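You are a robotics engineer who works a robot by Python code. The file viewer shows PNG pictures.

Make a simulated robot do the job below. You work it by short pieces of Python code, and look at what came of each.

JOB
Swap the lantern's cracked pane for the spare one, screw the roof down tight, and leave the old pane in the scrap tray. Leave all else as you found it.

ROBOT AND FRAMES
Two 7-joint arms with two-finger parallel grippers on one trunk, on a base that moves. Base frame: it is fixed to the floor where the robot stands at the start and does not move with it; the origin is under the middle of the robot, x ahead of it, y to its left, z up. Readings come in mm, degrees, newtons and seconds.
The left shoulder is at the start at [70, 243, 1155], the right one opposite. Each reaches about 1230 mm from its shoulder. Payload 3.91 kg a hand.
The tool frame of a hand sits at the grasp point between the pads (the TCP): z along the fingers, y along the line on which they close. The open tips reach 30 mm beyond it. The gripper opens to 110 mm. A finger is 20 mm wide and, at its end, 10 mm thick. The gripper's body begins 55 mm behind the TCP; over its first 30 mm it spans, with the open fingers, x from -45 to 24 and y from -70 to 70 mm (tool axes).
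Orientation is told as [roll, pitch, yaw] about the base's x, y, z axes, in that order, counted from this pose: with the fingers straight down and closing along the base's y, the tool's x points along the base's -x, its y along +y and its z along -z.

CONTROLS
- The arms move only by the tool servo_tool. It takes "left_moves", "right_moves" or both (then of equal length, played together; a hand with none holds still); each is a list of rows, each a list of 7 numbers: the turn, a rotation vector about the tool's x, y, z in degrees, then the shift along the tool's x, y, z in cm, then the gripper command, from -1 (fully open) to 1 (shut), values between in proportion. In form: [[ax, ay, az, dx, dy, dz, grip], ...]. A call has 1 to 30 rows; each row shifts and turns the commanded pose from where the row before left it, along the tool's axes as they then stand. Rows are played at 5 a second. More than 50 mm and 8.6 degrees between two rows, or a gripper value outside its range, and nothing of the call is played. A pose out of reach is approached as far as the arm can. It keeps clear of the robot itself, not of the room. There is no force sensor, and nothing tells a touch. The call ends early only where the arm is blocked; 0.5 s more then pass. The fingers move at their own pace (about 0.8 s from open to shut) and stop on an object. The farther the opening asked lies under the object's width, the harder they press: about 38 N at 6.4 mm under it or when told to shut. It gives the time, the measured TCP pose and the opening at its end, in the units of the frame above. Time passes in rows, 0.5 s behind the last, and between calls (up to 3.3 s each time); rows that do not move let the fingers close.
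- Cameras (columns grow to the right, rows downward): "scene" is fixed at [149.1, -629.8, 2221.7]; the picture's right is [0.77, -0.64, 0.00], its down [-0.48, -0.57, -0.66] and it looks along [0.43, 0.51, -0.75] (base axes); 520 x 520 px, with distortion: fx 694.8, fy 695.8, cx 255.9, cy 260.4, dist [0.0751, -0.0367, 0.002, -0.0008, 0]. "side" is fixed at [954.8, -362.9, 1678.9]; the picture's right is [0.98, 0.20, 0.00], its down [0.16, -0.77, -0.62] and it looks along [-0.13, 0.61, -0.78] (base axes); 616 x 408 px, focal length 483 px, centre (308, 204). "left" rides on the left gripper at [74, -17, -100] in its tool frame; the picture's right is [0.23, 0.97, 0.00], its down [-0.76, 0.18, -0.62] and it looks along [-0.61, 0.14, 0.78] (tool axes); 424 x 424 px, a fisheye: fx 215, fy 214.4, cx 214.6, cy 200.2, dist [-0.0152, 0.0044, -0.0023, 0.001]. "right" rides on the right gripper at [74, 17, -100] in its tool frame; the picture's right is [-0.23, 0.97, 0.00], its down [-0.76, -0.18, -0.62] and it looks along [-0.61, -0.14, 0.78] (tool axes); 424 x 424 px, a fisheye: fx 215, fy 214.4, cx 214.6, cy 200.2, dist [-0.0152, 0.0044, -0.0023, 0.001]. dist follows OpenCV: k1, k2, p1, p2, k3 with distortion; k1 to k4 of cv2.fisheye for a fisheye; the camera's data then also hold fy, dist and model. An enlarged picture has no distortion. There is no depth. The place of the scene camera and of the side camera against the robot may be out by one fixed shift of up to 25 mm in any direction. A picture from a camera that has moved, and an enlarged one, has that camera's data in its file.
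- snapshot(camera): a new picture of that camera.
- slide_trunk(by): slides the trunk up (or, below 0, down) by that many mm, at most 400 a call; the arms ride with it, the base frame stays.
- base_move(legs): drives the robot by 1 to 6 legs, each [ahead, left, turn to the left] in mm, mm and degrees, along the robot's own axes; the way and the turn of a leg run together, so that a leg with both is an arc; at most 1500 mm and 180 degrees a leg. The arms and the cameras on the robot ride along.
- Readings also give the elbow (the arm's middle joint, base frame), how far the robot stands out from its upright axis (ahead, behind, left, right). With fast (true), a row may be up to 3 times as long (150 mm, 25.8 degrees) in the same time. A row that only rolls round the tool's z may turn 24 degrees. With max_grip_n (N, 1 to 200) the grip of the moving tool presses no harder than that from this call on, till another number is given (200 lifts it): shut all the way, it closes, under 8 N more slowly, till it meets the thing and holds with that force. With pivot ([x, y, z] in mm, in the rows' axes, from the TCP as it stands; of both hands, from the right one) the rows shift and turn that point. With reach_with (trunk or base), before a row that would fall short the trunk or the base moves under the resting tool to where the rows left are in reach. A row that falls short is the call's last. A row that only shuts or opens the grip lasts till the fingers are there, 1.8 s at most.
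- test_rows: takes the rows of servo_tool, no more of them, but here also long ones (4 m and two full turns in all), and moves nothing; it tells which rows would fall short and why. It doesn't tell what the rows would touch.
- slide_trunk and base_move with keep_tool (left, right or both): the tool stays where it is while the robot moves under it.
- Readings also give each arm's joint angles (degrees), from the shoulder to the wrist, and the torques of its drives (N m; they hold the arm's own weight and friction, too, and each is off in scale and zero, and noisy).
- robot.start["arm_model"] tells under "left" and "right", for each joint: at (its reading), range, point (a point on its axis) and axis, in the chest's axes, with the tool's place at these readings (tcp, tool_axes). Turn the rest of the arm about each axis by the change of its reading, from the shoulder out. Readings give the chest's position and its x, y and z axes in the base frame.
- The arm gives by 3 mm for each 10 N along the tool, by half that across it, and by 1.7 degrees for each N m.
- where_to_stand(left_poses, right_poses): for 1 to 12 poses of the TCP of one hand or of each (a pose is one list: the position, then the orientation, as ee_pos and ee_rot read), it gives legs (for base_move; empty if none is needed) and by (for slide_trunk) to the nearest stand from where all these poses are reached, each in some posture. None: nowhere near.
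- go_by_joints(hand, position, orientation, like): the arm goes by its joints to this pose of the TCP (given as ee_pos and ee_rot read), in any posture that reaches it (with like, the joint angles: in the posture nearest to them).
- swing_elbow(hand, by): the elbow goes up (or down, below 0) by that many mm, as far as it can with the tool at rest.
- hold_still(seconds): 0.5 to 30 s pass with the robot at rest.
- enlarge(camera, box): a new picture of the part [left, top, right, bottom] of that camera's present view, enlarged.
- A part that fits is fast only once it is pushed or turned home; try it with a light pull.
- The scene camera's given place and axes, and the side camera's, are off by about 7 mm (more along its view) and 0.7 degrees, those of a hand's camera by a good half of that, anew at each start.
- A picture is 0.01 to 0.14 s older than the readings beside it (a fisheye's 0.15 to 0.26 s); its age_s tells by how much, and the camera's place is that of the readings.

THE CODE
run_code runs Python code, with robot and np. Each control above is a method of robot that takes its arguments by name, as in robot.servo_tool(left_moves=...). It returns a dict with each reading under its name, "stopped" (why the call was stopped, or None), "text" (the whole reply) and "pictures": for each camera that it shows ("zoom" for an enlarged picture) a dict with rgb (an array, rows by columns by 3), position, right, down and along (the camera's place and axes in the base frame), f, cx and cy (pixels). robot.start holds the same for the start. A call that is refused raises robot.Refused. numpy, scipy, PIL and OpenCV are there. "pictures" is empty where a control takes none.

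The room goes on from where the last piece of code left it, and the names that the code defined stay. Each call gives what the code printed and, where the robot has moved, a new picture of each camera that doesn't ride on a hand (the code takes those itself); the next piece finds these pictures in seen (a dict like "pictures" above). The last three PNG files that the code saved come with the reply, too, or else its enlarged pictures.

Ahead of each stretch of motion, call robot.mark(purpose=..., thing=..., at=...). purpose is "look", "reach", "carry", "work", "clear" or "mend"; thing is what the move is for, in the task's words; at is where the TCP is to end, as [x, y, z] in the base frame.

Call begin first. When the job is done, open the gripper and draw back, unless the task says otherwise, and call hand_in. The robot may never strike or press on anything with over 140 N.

Request:
begin()

```text
The code runs in /workdir/runs/start0.
time: 0.0
left_ee_pos: [645.2, 343.6, 1137.9]
left_ee_rot: [0.0, 0.1, 0.1]
left_width: 110.0
left_joint angles: [81.5, 61.8, -58.1, 118.1, 97.9, -113.1, 56.7]
left_joint torques: [39.46, 3.83, 14.66, -2.28, 0.45, 0.49, 0.52]
left_elbow: [352.8, 700.1, 1132.9]
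right_ee_pos: [658.2, -176.7, 1120.4]
right_ee_rot: [-0.1, 0.0, -0.1]
right_width: 110.3
right_joint angles: [84.0, 45.8, -63.5, 117.7, -83.6, 111.5, -107.9]
right_joint torques: [38.32, 0.98, 20.11, -2.97, -0.4, -0.29, 0.16]
right_elbow: [471.0, -608.5, 1128.5]
trunk travel left (down, up): [-600.0, 340.0]
robot x, y, heading: [0.5, -1.1, 0.1]
stands out: [716.0, 270.0, 800.0, 698.0]
chest position: [10.2, 1.4, 1154.3]
chest axes: [[1.0, 0.0, -0.0089], [0.0, 1.0, -0.0011], [0.0089, 0.0011, 1.0]]
at 0 s; pictures: scene, side
```

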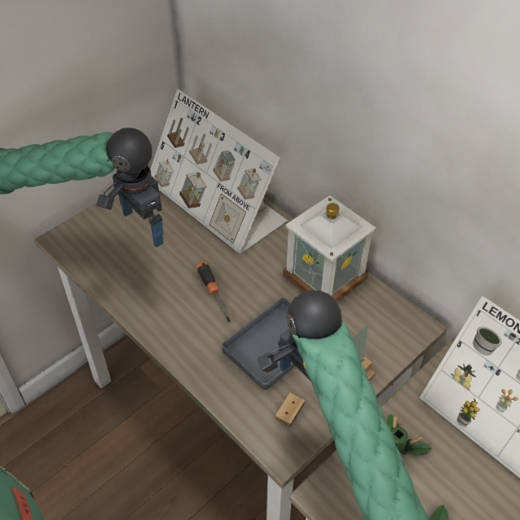

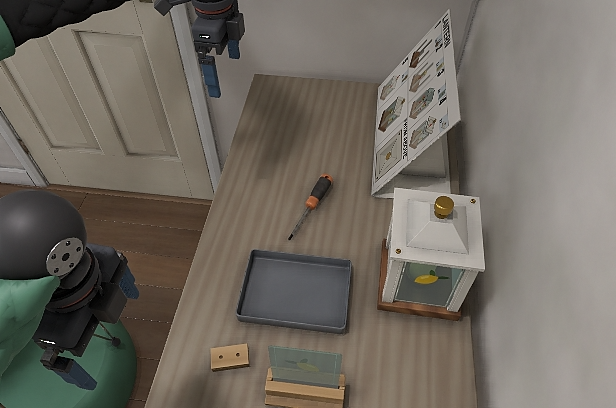

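```python
from PIL import Image
def sv(p,name):
    Image.fromarray(p['rgb']).save(name)
r=robot.enlarge(camera='scene',box=[140,80,300,260]); sv(r['pictures']['zoom'],'a.png')
print({k:v for k,v in r['pictures']['zoom'].items() if k!='rgb'}, r['pictures']['zoom']['rgb'].shape)
r=robot.enlarge(camera='scene',box=[270,185,390,305]); sv(r['pictures']['zoom'],'b.png')
r=robot.enlarge(camera='side',box=[360,175,510,325]); sv(r['pictures']['zoom'],'c.png')
print(robot.start.keys())
print(robot.start['arm_model'])
print(r['text'])
```

```text
{'position': array([ 149.1, -629.8, 2221.7]), 'right': array([ 0.7662, -0.6426,  0.    ]), 'down': array([-0.481 , -0.5735, -0.6631]), 'along': array([ 0.4261,  0.5081, -0.7485]), 'f': 2017.6, 'cx': 363.7, 'cy': 521.1, 'age_s': 0.03} (520, 520, 3)
dict_keys(['stopped', 'text', 'time', 'left_ee_pos', 'left_ee_rot', 'left_width', 'left_joint angles', 'left_joint torques', 'left_elbow', 'right_ee_pos', 'right_ee_rot', 'right_width', 'right_joint angles', 'right_joint torques', 'right_elbow', 'trunk travel left (down, up)', 'robot x, y, heading', 'stands out', 'chest position', 'chest axes', 'pictures', 'arm_model'])
{'left': {'at': [81.5, 61.82, -58.11, 118.1, 97.87, -113.12, 56.71], 'range': [[-66.0, 170.0], [-23.0, 147.0], [-147.0, 147.0], [2.0, 144.0], [-164.0, 164.0], [-115.0, 115.0], [-172.0, 172.0]], 'point': [[59.7, 154.7, 1.4], [59.7, 241.3, 1.5], [135.6, 384.3, -9.0], [342.9, 703.1, -17.9], [452.0, 602.0, 51.1], [621.2, 340.9, 186.9], [622.1, 341.0, 131.9]], 'axis': [[0.0, -1.0, -0.0011], [0.1391, -0.001, 0.9903], [-0.4677, -0.8815, 0.0648], [0.3431, -0.2486, -0.9058], [-0.4982, 0.7694, -0.3998], [-0.8358, -0.5489, -0.0148], [-0.0167, -0.0016, 0.9999]], 'slides': [False, False, False, False, False, False, False], 'tcp': [624.3, 341.2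, -3.1], 'tool_axes': [[-0.9999, 0.0, -0.0167], [0.0, 1.0, 0.0016], [0.0167, 0.0016, -0.9999]]}, 'right': {'at': [83.98, 45.75, -63.46, 117.69, -83.64, 111.46, -107.87], 'range': [[-66.0, 170.0], [-23.0, 147.0], [-147.0, 147.0], [2.0, 144.0], [-164.0, 164.0], [-115.0, 115.0], [-172.0, 172.0]], 'point': [[59.7, -157.1, 1.1], [59.7, -243.7, 1.0], [172.4, -359.9, -10.0], [460.6, -607.9, -21.4], [539.9, -479.3, 42.3], [634.9, -178.8, 168.4], [635.9, -178.7, 113.4]], 'axis': [[0.0, -1.0, -0.0011], [-0.0961, 0.001, -0.9954], [0.6946, -0.7162, -0.0678], [-0.2326, -0.3127, 0.9209], [0.28, 0.8853, 0.3714], [-0.9514, 0.3075, -0.0157], [0.0168, 0.0008, -0.9999]], 'slides': [False, False, False, False, False, False, False], 'tcp': [638.1, -178.6, -21.6], 'tool_axes': [[-0.9999, 0.0006, -0.0168], [0.0006, 1.0, 0.0008], [0.0168, 0.0008, -0.9999]]}}
2.72 times; it has an f, cx and cy of its own
at 0 s; pictures: a.png, b.png, c.png
```

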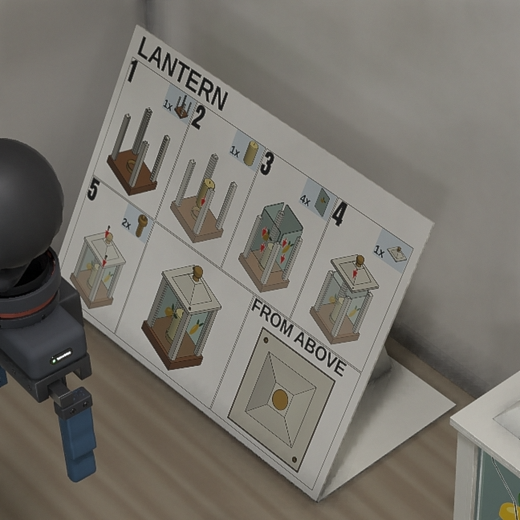

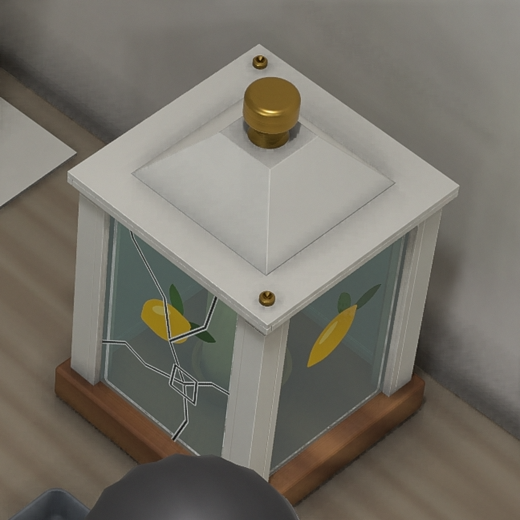

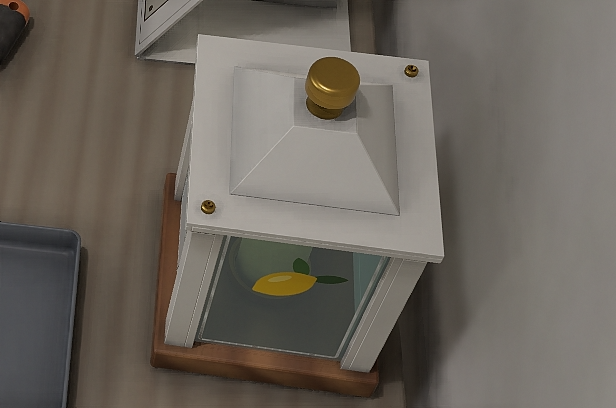

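```python
r=robot.enlarge(camera='scene',box=[155,100,245,190]); sv(r['pictures']['zoom'],'a.png')
r=robot.enlarge(camera='scene',box=[150,150,240,240]); sv(r['pictures']['zoom'],'b.png')
r=robot.enlarge(camera='scene',box=[200,135,290,225]); sv(r['pictures']['zoom'],'c.png')
```

```text
at 0 s; pictures: a.png, b.png, c.png
```

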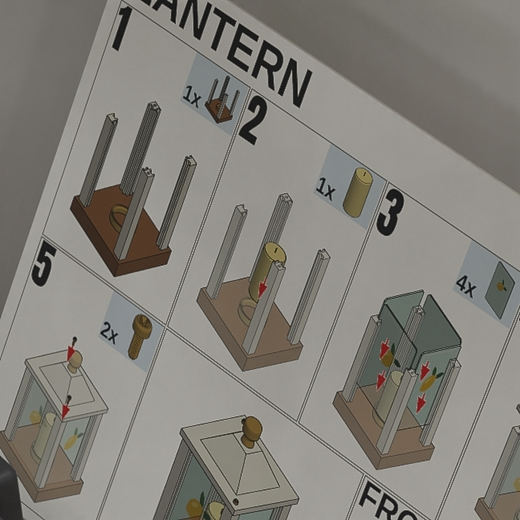

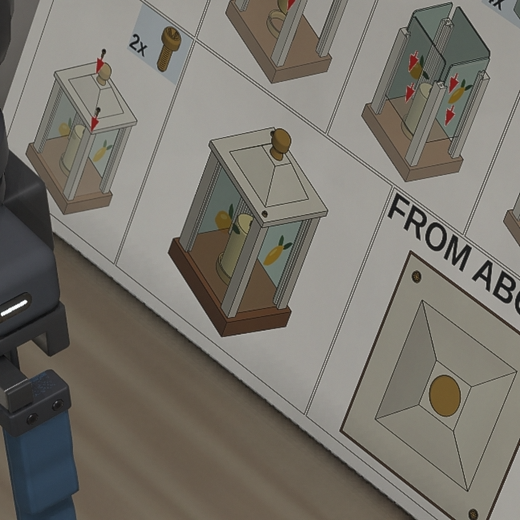

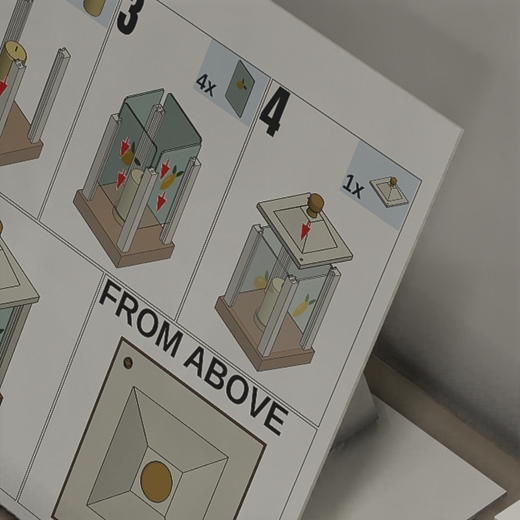

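```python
r=robot.enlarge(camera='side',box=[250,165,365,245]); sv(r['pictures']['zoom'],'a.png')
r=robot.enlarge(camera='side',box=[200,308,355,408]); sv(r['pictures']['zoom'],'b.png')
r=robot.enlarge(camera='scene',box=[260,305,390,435]); sv(r['pictures']['zoom'],'c.png')
```

```text
at 0 s; pictures: a.png, b.png, c.png
```

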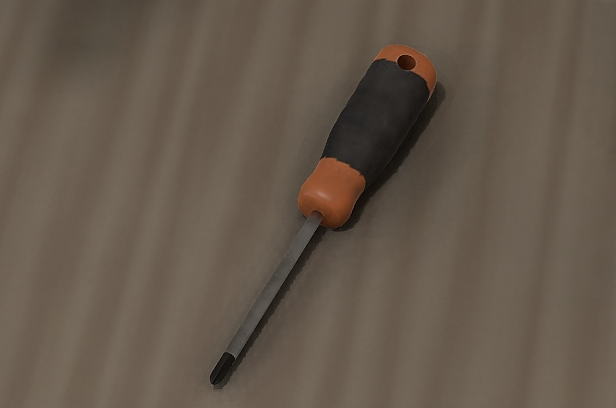

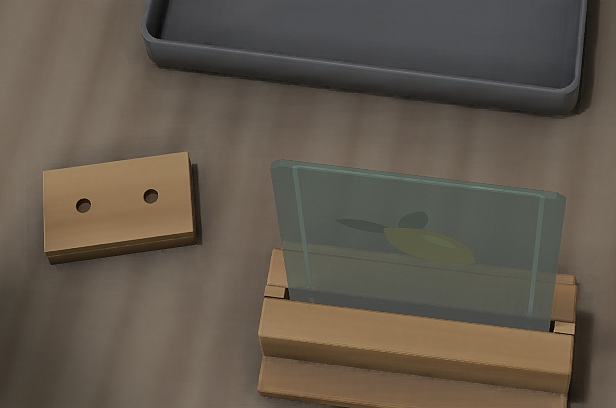

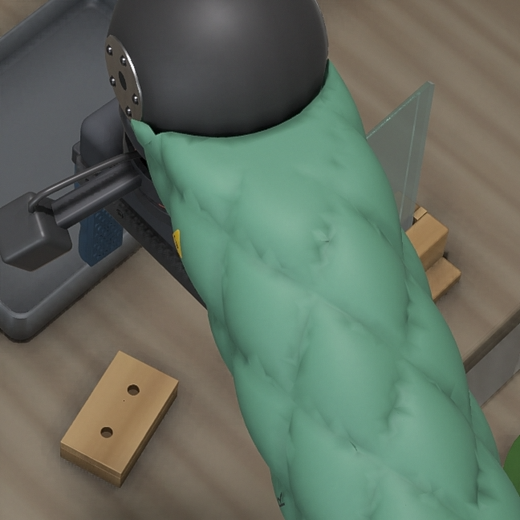

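```python
rl=robot.snapshot(camera='left'); rr=robot.snapshot(camera='right')
for n,r in (('left',rl),('right',rr)):
    p=r['pictures'][n]; print({k:v for k,v in p.items() if k!='rgb'})
    Image.fromarray(p['rgb']).resize((848,848),Image.LANCZOS).save(n+'.png')
print(robot.start['pictures']['scene'].keys())
for n in ('scene','side'): print({k:v for k,v in robot.start['pictures'][n].items() if k!='rgb'})
```

```text
{'position': array([ 570.6,  327.1, 1240.4]), 'right': array([-2.282e-01,  9.736e-01,  5.000e-04]), 'down': array([0.7624, 0.1784, 0.6221]), 'along': array([ 0.6055,  0.1423, -0.783 ]), 'f': 215.0, 'cx': 214.6, 'cy': 200.2, 'fy': 214.4, 'dist': array([-0.0152,  0.0044, -0.0023,  0.001 ]), 'model': 'fisheye', 'age_s': 0.249}
{'position': array([ 586.4, -159. , 1222.2]), 'right': array([ 0.227 ,  0.9739, -0.0025]), 'down': array([ 0.7628, -0.1762,  0.6221]), 'along': array([ 0.6054, -0.1432, -0.7829]), 'f': 215.0, 'cx': 214.6, 'cy': 200.2, 'fy': 214.4, 'dist': array([-0.0152,  0.0044, -0.0023,  0.001 ]), 'model': 'fisheye', 'age_s': 0.198}
dict_keys(['position', 'right', 'down', 'along', 'f', 'cx', 'cy', 'fy', 'dist', 'model', 'age_s', 'rgb'])
{'position': array([ 149.1, -629.8, 2221.7]), 'right': array([ 0.7662, -0.6426,  0.    ]), 'down': array([-0.481 , -0.5735, -0.6631]), 'along': array([ 0.4261,  0.5081, -0.7485]), 'f': 694.8, 'cx': 255.9, 'cy': 260.4, 'fy': 695.8, 'dist': array([ 0.0751, -0.0367,  0.002 , -0.0008,  0.    ]), 'model': 'radial', 'age_s': 0.03}
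{'position': array([ 954.8, -362.9, 1678.9]), 'right': array([0.9791, 0.2034, 0.    ]), 'down': array([ 0.159 , -0.7652, -0.6238]), 'along': array([-0.1269,  0.6108, -0.7816]), 'f': 482.7, 'cx': 308.0, 'cy': 204.0, 'age_s': 0.041}
at 0 s; pictures: left.png, right.png
```

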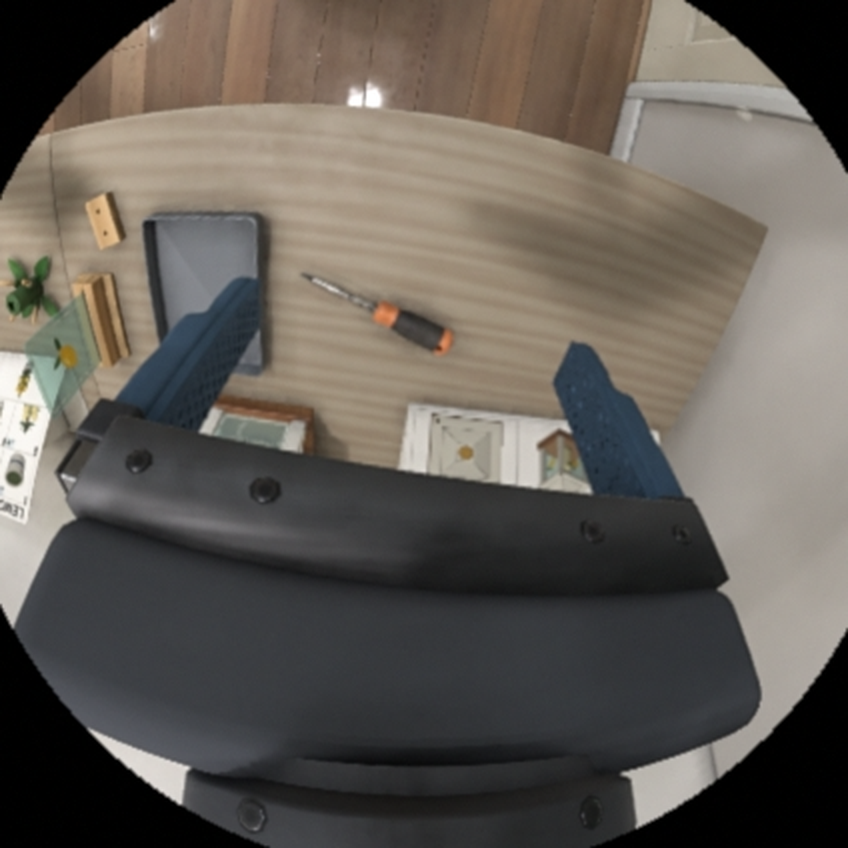

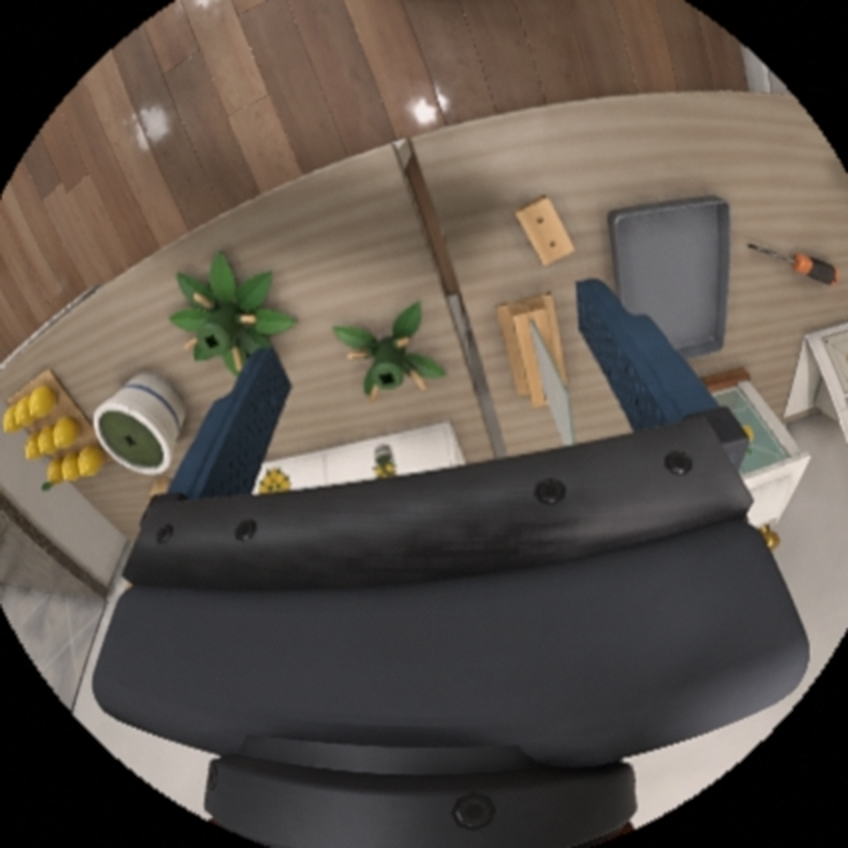

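```python
import cv2, pickle
from scipy.spatial.transform import Rotation as Rot
from scipy.optimize import least_squares
from PIL import ImageDraw
np.set_printoptions(precision=2,suppress=True,linewidth=160)
PICS={}
STATE={}
def upd(r):
    for k,v in r.items():
        if k not in('pictures','text'): STATE[k]=v
    return r
upd(robot.start)
def Rtool(rot):
    return Rot.from_euler('xyz',rot,degrees=True).as_matrix()@np.diag([-1,1,-1.])
def pose(h,r=None):
    r=r or STATE
    return np.array(r[h+'_ee_pos'],float),Rtool(r[h+'_ee_rot'])
def zoom(cam,box,name,show=True,up=1):
    r=upd(robot.enlarge(camera=cam,box=[int(b) for b in box]))
    p=dict(r['pictures']['zoom']); p['cam']=cam; p['box']=box
    p['st']={k:v for k,v in STATE.items() if k!='arm_model'}
    PICS[name]=p
    if show:
        im=Image.fromarray(p['rgb'])
        if up!=1: im=im.resize((im.width*up,im.height*up),Image.LANCZOS)
        im.save(name+'.png')
    return p
def snap(cam,name,show=True,up=2):
    r=upd(robot.snapshot(camera=cam))
    p=dict(r['pictures'][cam]); p['cam']=cam
    p['st']={k:v for k,v in STATE.items() if k!='arm_model'}
    PICS[name]=p
    if show:
        im=Image.fromarray(p['rgb'])
        if up!=1: im=im.resize((im.width*up,im.height*up),Image.LANCZOS)
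        im.save(name+'.png')
    return p
p=zoom('side',[384,180,494,253],'s1',up=2)
print({k:v for k,v in p.items() if k not in('rgb','st')},p['rgb'].shape)
p=zoom('side',[370,250,490,330],'s2',up=2)
p=zoom('scene',[286,190,380,284],'c1',up=2)
print({k:v for k,v in p.items() if k not in('rgb','st')},p['rgb'].shape)
print(Rtool([0,0,0]))
```

```text
{'position': array([ 954.8, -362.9, 1678.9]), 'right': array([0.98, 0.2 , 0.  ]), 'down': array([ 0.16, -0.77, -0.62]), 'along': array([-0.13,  0.61, -0.78]), 'f': 2697.6, 'cx': -424.2, 'cy': 134.1, 'age_s': 0.041, 'cam': 'side', 'box': [384, 180, 494, 253]} (408, 616, 3)
{'position': array([ 149.1, -629.8, 2221.7]), 'right': array([ 0.77, -0.64,  0.  ]), 'down': array([-0.48, -0.57, -0.66]), 'along': array([ 0.43,  0.51, -0.75]), 'f': 3850.2, 'cx': -166.8, 'cy': 389.4, 'age_s': 0.03, 'cam': 'scene', 'box': [286, 190, 380, 284]} (520, 520, 3)
[[-1.  0.  0.]
 [ 0.  1.  0.]
 [ 0.  0. -1.]]
at 0 s; pictures: s1.png, s2.png, c1.png
```

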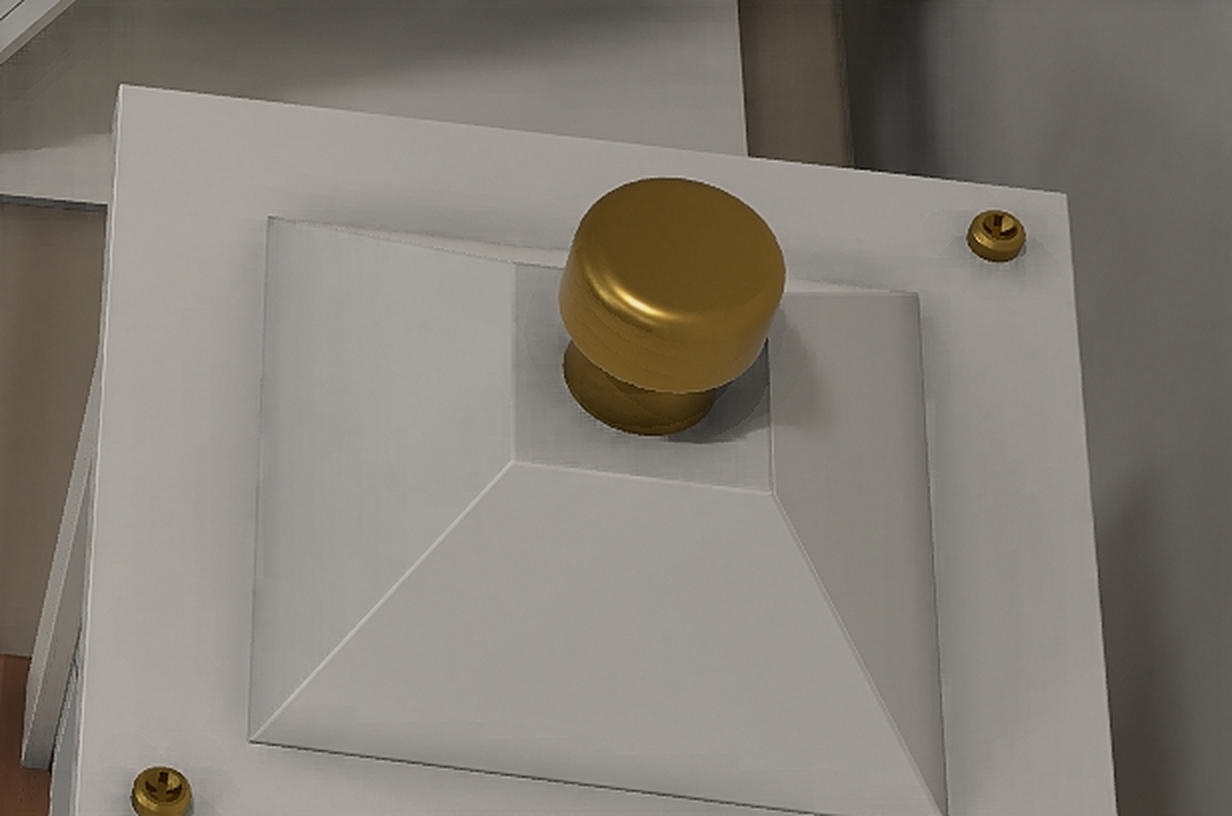

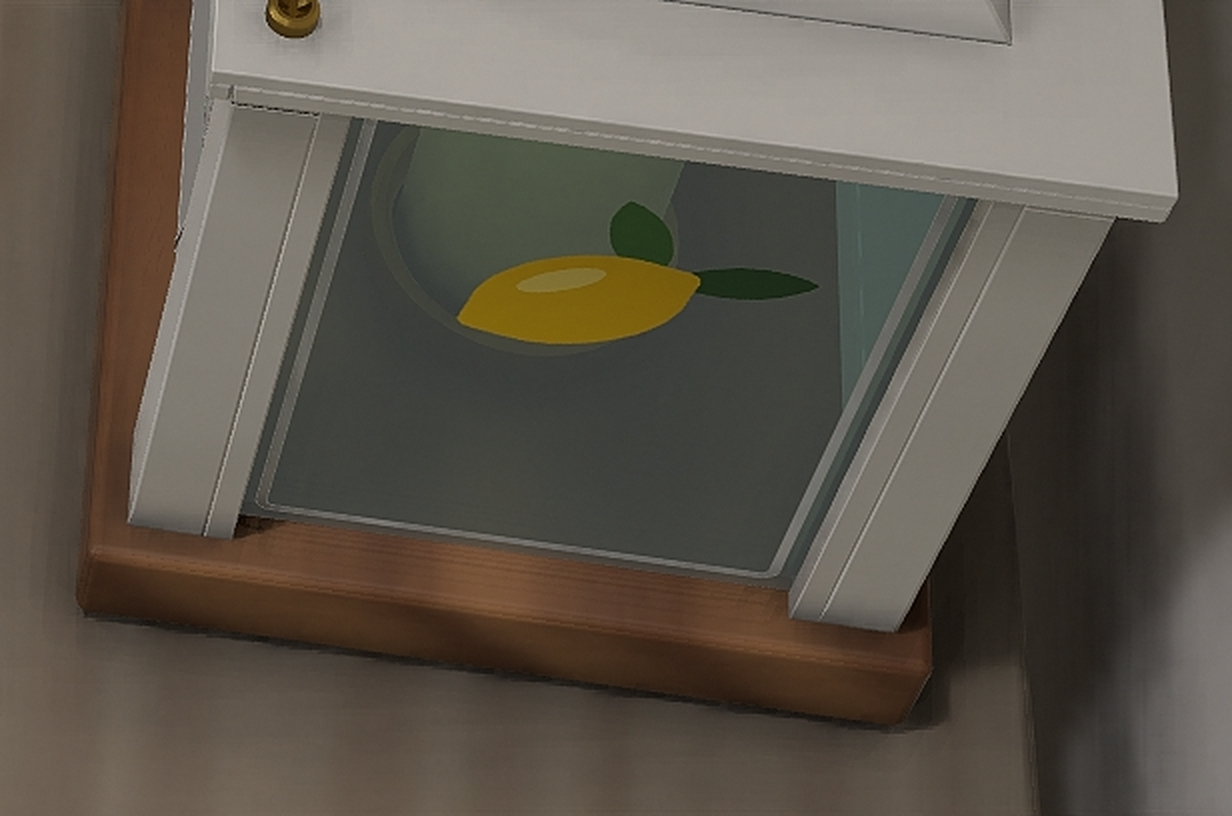

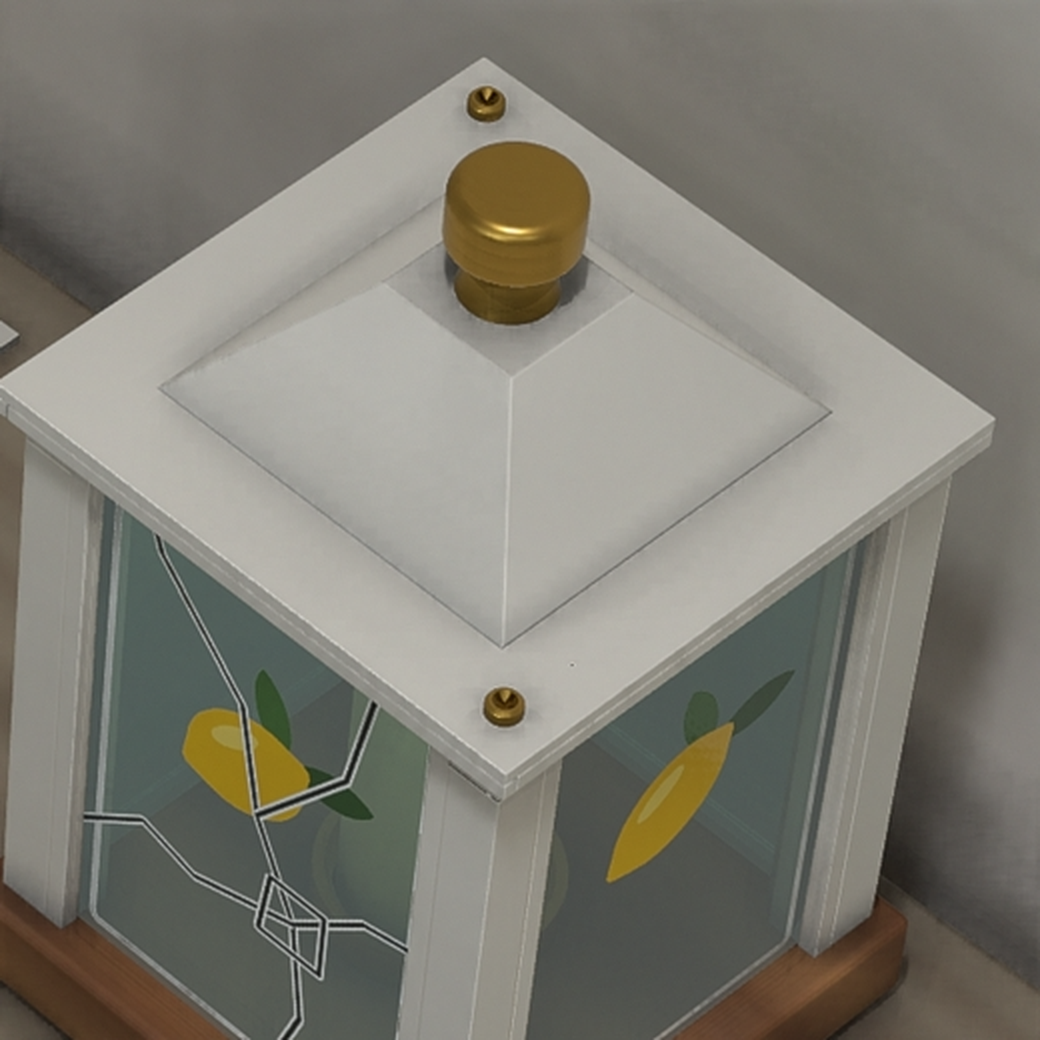

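```python
p=zoom('side',[200,308,352,408],'s3',up=2)
p=zoom('side',[230,165,400,278],'s4',up=2)
p=zoom('scene',[180,250,275,345],'c2',up=2)
```

```text
at 0 s; pictures: s3.png, s4.png, c2.png
```

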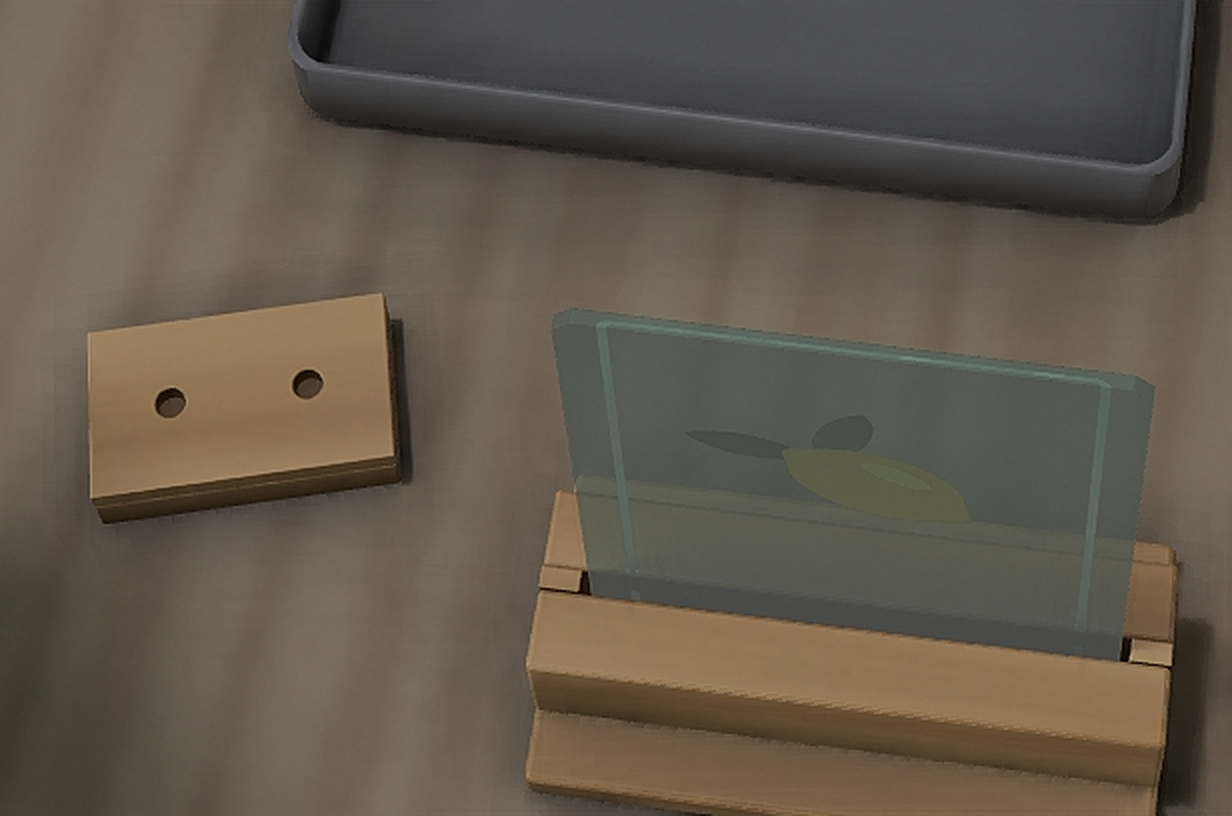

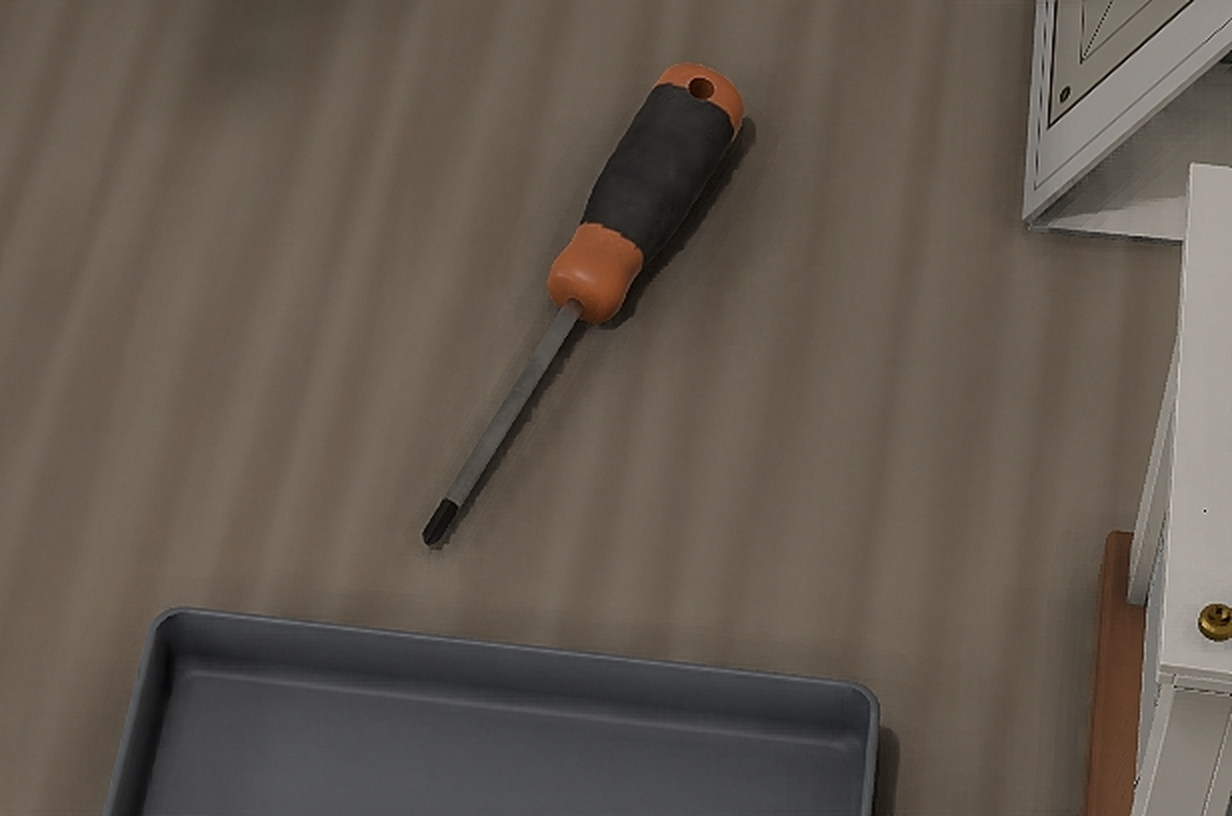

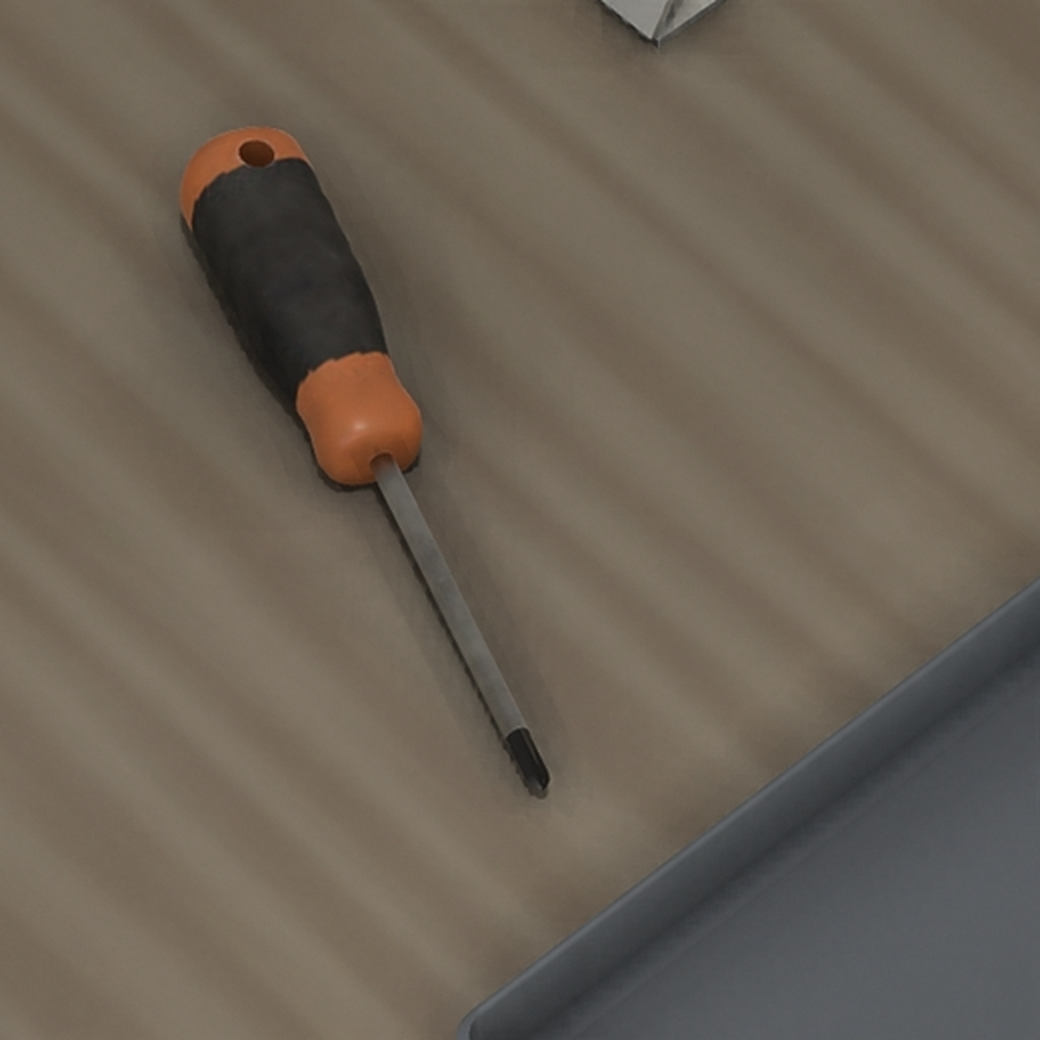

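```python
p=zoom('scene',[262,315,382,435],'c3',up=2)
p=zoom('right',[235,85,375,225],'r1',up=2)
print({k:v for k,v in p.items() if k not in('rgb','st')},p['rgb'].shape)
p=zoom('left',[110,95,250,235],'l1',up=2)
print({k:v for k,v in p.items() if k not in('rgb','st')},p['rgb'].shape)
```

```text
{'position': array([ 586.4, -159. , 1222.2]), 'right': array([ 0.23,  0.97, -0.  ]), 'down': array([ 0.76, -0.18,  0.62]), 'along': array([ 0.61, -0.14, -0.78]), 'f': 428.0, 'cx': -41.2, 'cy': 348.0, 'age_s': 0.198, 'cam': 'right', 'box': [235, 85, 375, 225]} (424, 424, 3)
{'position': array([ 570.6,  327.1, 1240.4]), 'right': array([-0.23,  0.97,  0.  ]), 'down': array([0.76, 0.18, 0.62]), 'along': array([ 0.61,  0.14, -0.78]), 'f': 549.3, 'cx': 323.1, 'cy': 325.4, 'age_s': 0.249, 'cam': 'left', 'box': [110, 95, 250, 235]} (424, 424, 3)
at 0 s; pictures: c3.png, r1.png, l1.png
```

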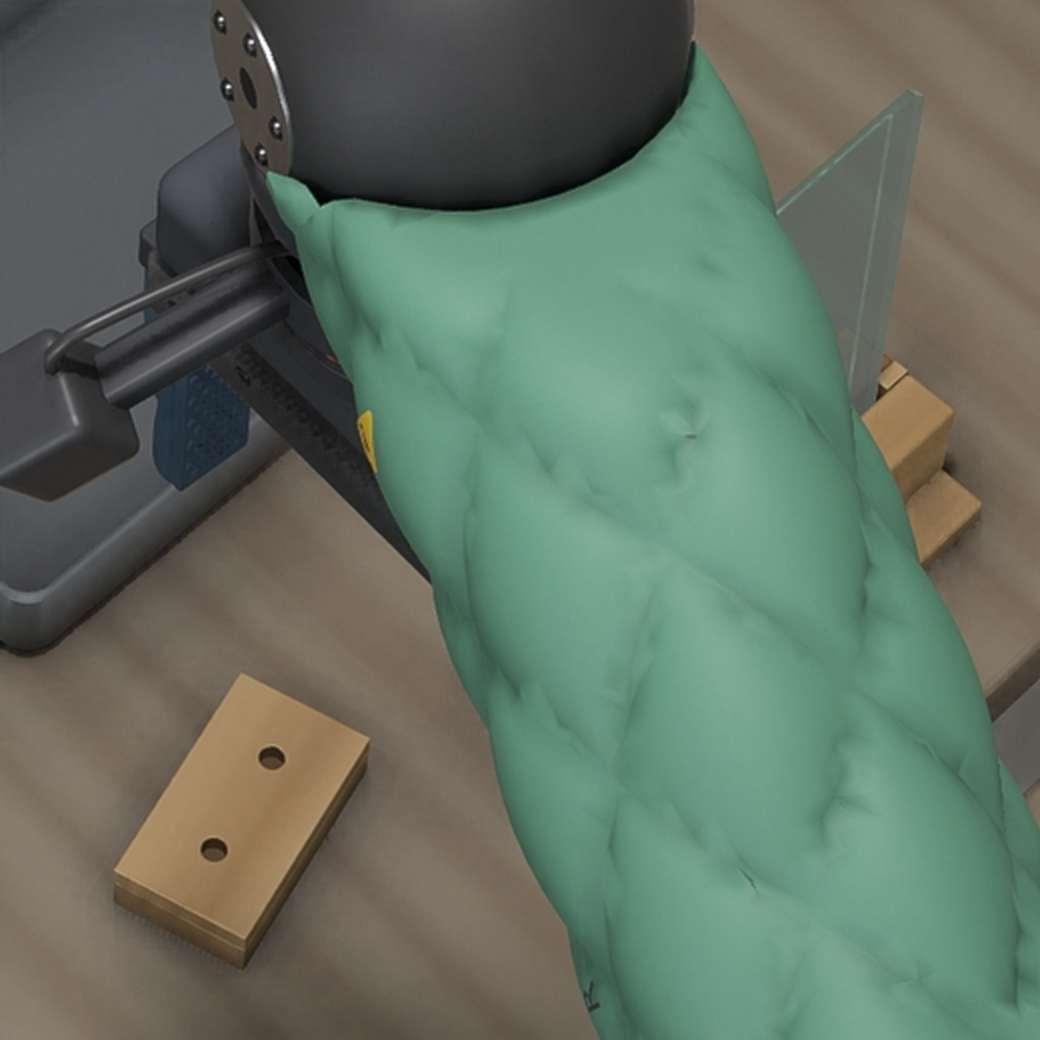

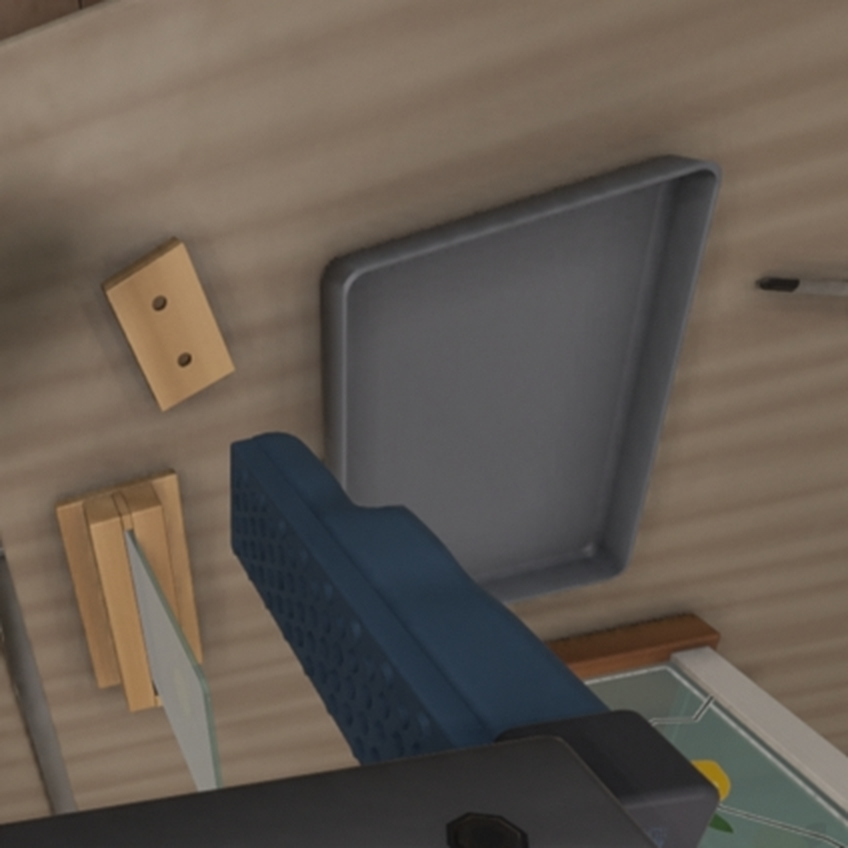

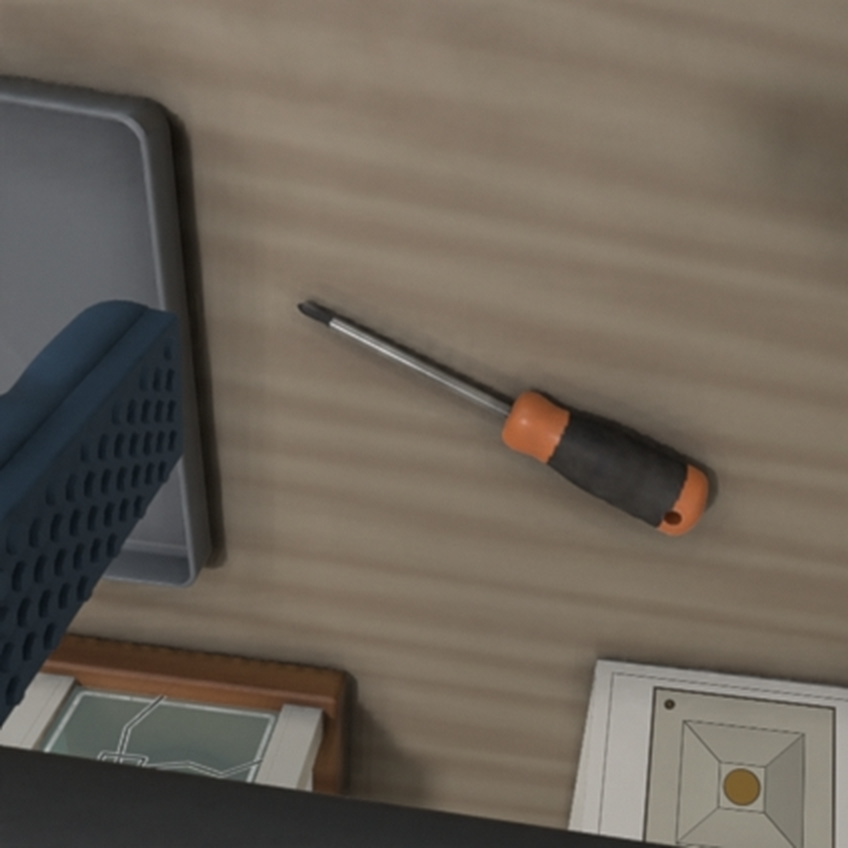

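```python
OBS=[]  # (pic, point, u, v, sigma) in native px of the picture
def ob(pic,d,up=2,s=1.0):
    for k,(u,v) in d.items():
        OBS.append((pic,k,(u+.5)/up-.5,(v+.5)/up-.5,s))
ob('s1',dict(rf01=(121,85),rf11=(1067,194),pb01=(269,217),pb11=(918,294),pb00=(249,741),pt00=(513,461),pt10=(773,493),pt01=(515,263),scB=(998,225),scA=(162,783)))
ob('s2',dict(rf00=(212,70),rf10=(1178,193),pb10=(1010,43)))
ob('c1',dict(rf11=(484,58),rf10=(995,419),rf00=(507,776),rf01=(-2,381),pb01=(160,388),pb00=(503,648),pb10=(831,411),pt00=(512,377),pt10=(633,292),pt01=(385,282),scB=(487,96),scA=(504,698)))
ob('s3',dict(bk01=(88,333),bk11=(383,293),bk10=(394,456),bk00=(91,498),h1=(170,402),h2=(307,384)))
ob('c3',dict(bk01=(115,870),bk11=(242,674),bk10=(369,738),bk00=(245,938),h1=(214,850),h2=(271,758)))
ob('r1',dict(bk01=(179,241),bk11=(234,370),bk10=(165,410),bk00=(105,289),h1=(159,303),h2=(184,359)))
ob('s4',dict(sdtip=(428,544),sdb=(451,503),sdh=(701,88),sdj=(573,304),card=(1024,220)),s=1.5)
ob('c2',dict(sdtip=(544,788),sdb=(517,733),sdh=(256,153),sdj=(381,461),card=(655,41)),s=1.5)
ob('l1',dict(sdtip=(298,307),sdb=(332,319),sdh=(673,518),card=(598,660)))
ob('r1',dict(sdtip=(757,284),sdb=(797,285)))
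CAMS=['scene','side','left','right']
CAL={c:np.zeros(6) for c in CAMS}  # rotvec (deg, camera axes), shift (mm, camera axes)
def campose(p,cal=None):
    cal=cal or CAL
    R=np.array([p['right'],p['down'],p['along']],float).T
    U,_,Vt=np.linalg.svd(R); R=U@Vt
    c=cal[p['cam']]
    return np.array(p['position'],float)+R@c[3:], R@Rot.from_rotvec(c[:3],degrees=True).as_matrix()
def proj(p,X,cal=None):
    if isinstance(p,str): p=PICS[p]
    C,R=campose(p,cal); Y=(np.atleast_2d(X)-C)@R
    m=p.get('model')
    if m=='fisheye':
        r=np.hypot(Y[:,0],Y[:,1]); th=np.arctan2(r,Y[:,2]); k=p['dist']
        td=th*(1+k[0]*th**2+k[1]*th**4+k[2]*th**6+k[3]*th**8); x=Y[:,0]/r*td;y=Y[:,1]/r*td
    else:
        x=Y[:,0]/Y[:,2];y=Y[:,1]/Y[:,2]
        if m=='radial':
            k1,k2,p1,p2,k3=p['dist']; r2=x*x+y*y; g=1+k1*r2+k2*r2**2+k3*r2**3
            x,y=x*g+2*p1*x*y+p2*(r2+2*x*x), y*g+p1*(r2+2*y*y)+2*p2*x*y
    o=np.c_[p['f']*x+p['cx'],p.get('fy',p['f'])*y+p['cy']]
    return o if np.ndim(X)>1 else o[0]
def ray(p,u,v,up=2):
    if isinstance(p,str): p=PICS[p]
    u=(u+.5)/up-.5; v=(v+.5)/up-.5
    C,R=campose(p); x=(u-p['cx'])/p['f']; y=(v-p['cy'])/p.get('fy',p['f'])
    m=p.get('model')
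    if m=='fisheye':
        td=np.hypot(x,y); th=td;k=p['dist']
        for _ in range(20): th=td/(1+k[0]*th**2+k[1]*th**4+k[2]*th**6+k[3]*th**8)
        d=np.array([x/td*np.sin(th),y/td*np.sin(th),np.cos(th)])
    elif m=='radial':
        q=cv2.undistortPoints(np.array([[[x,y]]]),np.eye(3),np.array(p['dist']))[0,0]; d=np.array([q[0],q[1],1])
    else: d=np.array([x,y,1.])
    d=R@d; return C,d/np.linalg.norm(d)
def onz(p,u,v,z,up=2):
    C,d=ray(p,u,v,up); return C+d*(z-C[2])/d[2]
def tri(*obs,up=2):
    A=np.zeros((3,3));b=np.zeros(3);rs=[]
    for p,u,v in obs:
        C,d=ray(p,u,v,up); M=np.eye(3)-np.outer(d,d); A+=M;b+=M@C; rs.append((C,M))
    X=np.linalg.solve(A,b)
    return X,np.array([np.linalg.norm(M@(X-C)) for C,M in rs])
PT={}
EXTRA=[]  # extra residual functions f(pts,cal)
def BA(verbose=True):
    global CAL
    from collections import defaultdict
    g=defaultdict(list)
    for o in OBS: g[o[1]].append(o)
    names=[k for k in g if len(g[k])>=2]
    x0=[]
    for k in names: x0+=list(tri(*[(o[0],o[2],o[3]) for o in g[k]],up=1)[0])
    x0=np.r_[np.concatenate([CAL[c] for c in CAMS]),np.zeros(3),x0]
    bypic=defaultdict(list)
    for o in OBS:
        if o[1] in names: bypic[o[0]].append(o)
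    def un(x):
        return {c:x[6*i:6*i+6] for i,c in enumerate(CAMS)},x[24:27],{k:x[27+3*i:30+3*i] for i,k in enumerate(names)}
    def f(x):
        cal,sh,P=un(x); r=[]
        for pic,os in bypic.items():
            uv=proj(pic,np.array([P[o[1]] for o in os]),cal)
            r+=list(((uv-np.array([o[2:4] for o in os]))/np.array([[o[4]] for o in os])).ravel())
        for c in('scene','side'):
            p=robot.start['pictures'][c]; R=np.array([p['right'],p['down'],p['along']]).T
            r+=list(cal[c][:3]/0.45)+list((cal[c][3:]-R.T@sh)/np.array([4,4,7]))
        for c in('left','right'): r+=list(cal[c][:3]/0.25)+list(cal[c][3:]/2.5)
        r+=list(sh/12)
        for e in EXTRA: r+=list(e(P,cal))
        return np.array(r)
    s=least_squares(f,x0,loss='soft_l1',f_scale=2.0)
    cal,sh,P=un(s.x); CAL.update(cal); PT.update(P)
    cov=np.linalg.inv(s.jac.T@s.jac); sd=np.sqrt(np.diag(cov))
    if verbose:
        print('cost',s.cost,'shift',sh)
        for i,c in enumerate(CAMS): print(c,cal[c],sd[6*i:6*i+6])
        for i,k in enumerate(names):
            print(k,P[k],sd[27+3*i:30+3*i],' '.join('%s:%.1f'%(o[0],np.linalg.norm(proj(o[0],P[k])-o[2:4])) for o in g[k]))
def lev(P,cal):
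    r=[]
    for grp in(['rf00','rf01','rf10','rf11','pb00','pb01','pb10'],['bk00','bk01','bk10','bk11','h1','h2']):
        z=np.array([P[k][2] for k in grp]); r+=list((z-z.mean())/0.3)
    return r
EXTRA.append(lev)
BA()
```

```text
cost 10.59215064754397 shift [-2.09 -7.42 -8.34]
scene [-0.12 -0.01 -0.58  3.75 10.97  5.65] [0.19 0.19 0.21 6.23 6.42 8.01]
side [-0.12 -0.08  0.11 -4.87 10.99  0.4 ] [0.21 0.29 0.21 5.38 4.85 4.51]
left [ 0.01  0.1   0.07  1.32 -0.3   1.33] [0.22 0.24 0.23 2.42 2.19 2.33]
right [ 0.    0.03  0.11 -1.1   1.04 -1.18] [0.23 0.22 0.2  2.31 2.21 2.33]
rf01 [991.54 253.95 961.34] [3.62 2.97 3.65] s1:0.3 c1:0.4
rf11 [1151.06  261.87  961.29] [4.38 3.19 3.67] s1:0.2 c1:0.4
pb01 [1018.77  229.41  961.33] [3.71 2.94 3.65] s1:0.2 c1:0.2
pb00 [1023.81  122.29  961.32] [3.65 2.8  3.65] s1:0.1 c1:0.1
pt00 [1056.22  157.87  997.1 ] [3.83 2.99 3.67] s1:0.1 c1:0.2
pt10 [1096.02  160.41  996.31] [4.03 3.06 3.74] s1:0.3 c1:0.4
pt01 [1054.5   197.1   997.61] [3.85 3.05 3.65] s1:0.1 c1:0.2
scB [1138.32  248.25  966.31] [4.36 3.27 3.91] s1:0.3 c1:0.4
scA [1010.77  108.82  965.57] [3.58 2.82 3.69] s1:0.0 c1:0.0
rf00 [998.75  94.77 961.3 ] [3.53 2.76 3.65] s2:0.5 c1:0.7
rf10 [1158.55  103.01  961.34] [4.29 2.98 3.67] s2:0.5 c1:0.6
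pb10 [1131.27  127.73  961.35] [4.17 2.95 3.67] s2:0.3 c1:0.5
bk01 [694.8  -59.18 776.73] [2.58 2.49 4.34] s3:0.4 c3:0.2 r1:1.2
bk11 [760.36 -35.62 776.72] [2.72 2.48 4.34] s3:0.3 c3:0.5 r1:0.6
bk10 [773.69 -72.4  776.69] [2.77 2.54 4.34] s3:0.7 c3:0.2 r1:1.5
bk00 [708.14 -96.06 776.72] [2.62 2.55 4.34] s3:0.4 c3:0.5 r1:0.9
h1 [719.12 -71.11 776.75] [2.63 2.51 4.34] s3:0.3 c3:0.3 r1:0.6
h2 [749.14 -60.3  776.74] [2.7  2.5  4.34] s3:0.3 c3:0.2 r1:0.4
sdtip [782.61 221.69 764.26] [2.86 2.74 4.34] s4:0.8 c2:1.3 l1:1.0 r1:1.2
sdb [785.69 237.13 766.99] [2.88 2.77 4.33] s4:1.3 c2:0.5 l1:1.4 r1:0.4
sdh [835.59 404.58 790.56] [3.36 3.49 4.75] s4:0.1 c2:0.2 l1:0.2
sdj [808.87 319.74 771.58] [3.16 3.41 4.9 ] s4:0.2 c2:0.1
card [949.72 390.38 764.34] [3.89 3.6  4.86] s4:0.8 c2:1.0 l1:0.4
at 0 s; pictures: none, as the robot has not moved
```

```python
snap('scene','c0',up=2); snap('side','s0',up=2)
zoom('scene',[80,110,220,250],'c4',up=2)
```

```text
at 0 s; pictures: c0.png, s0.png, c4.png
```

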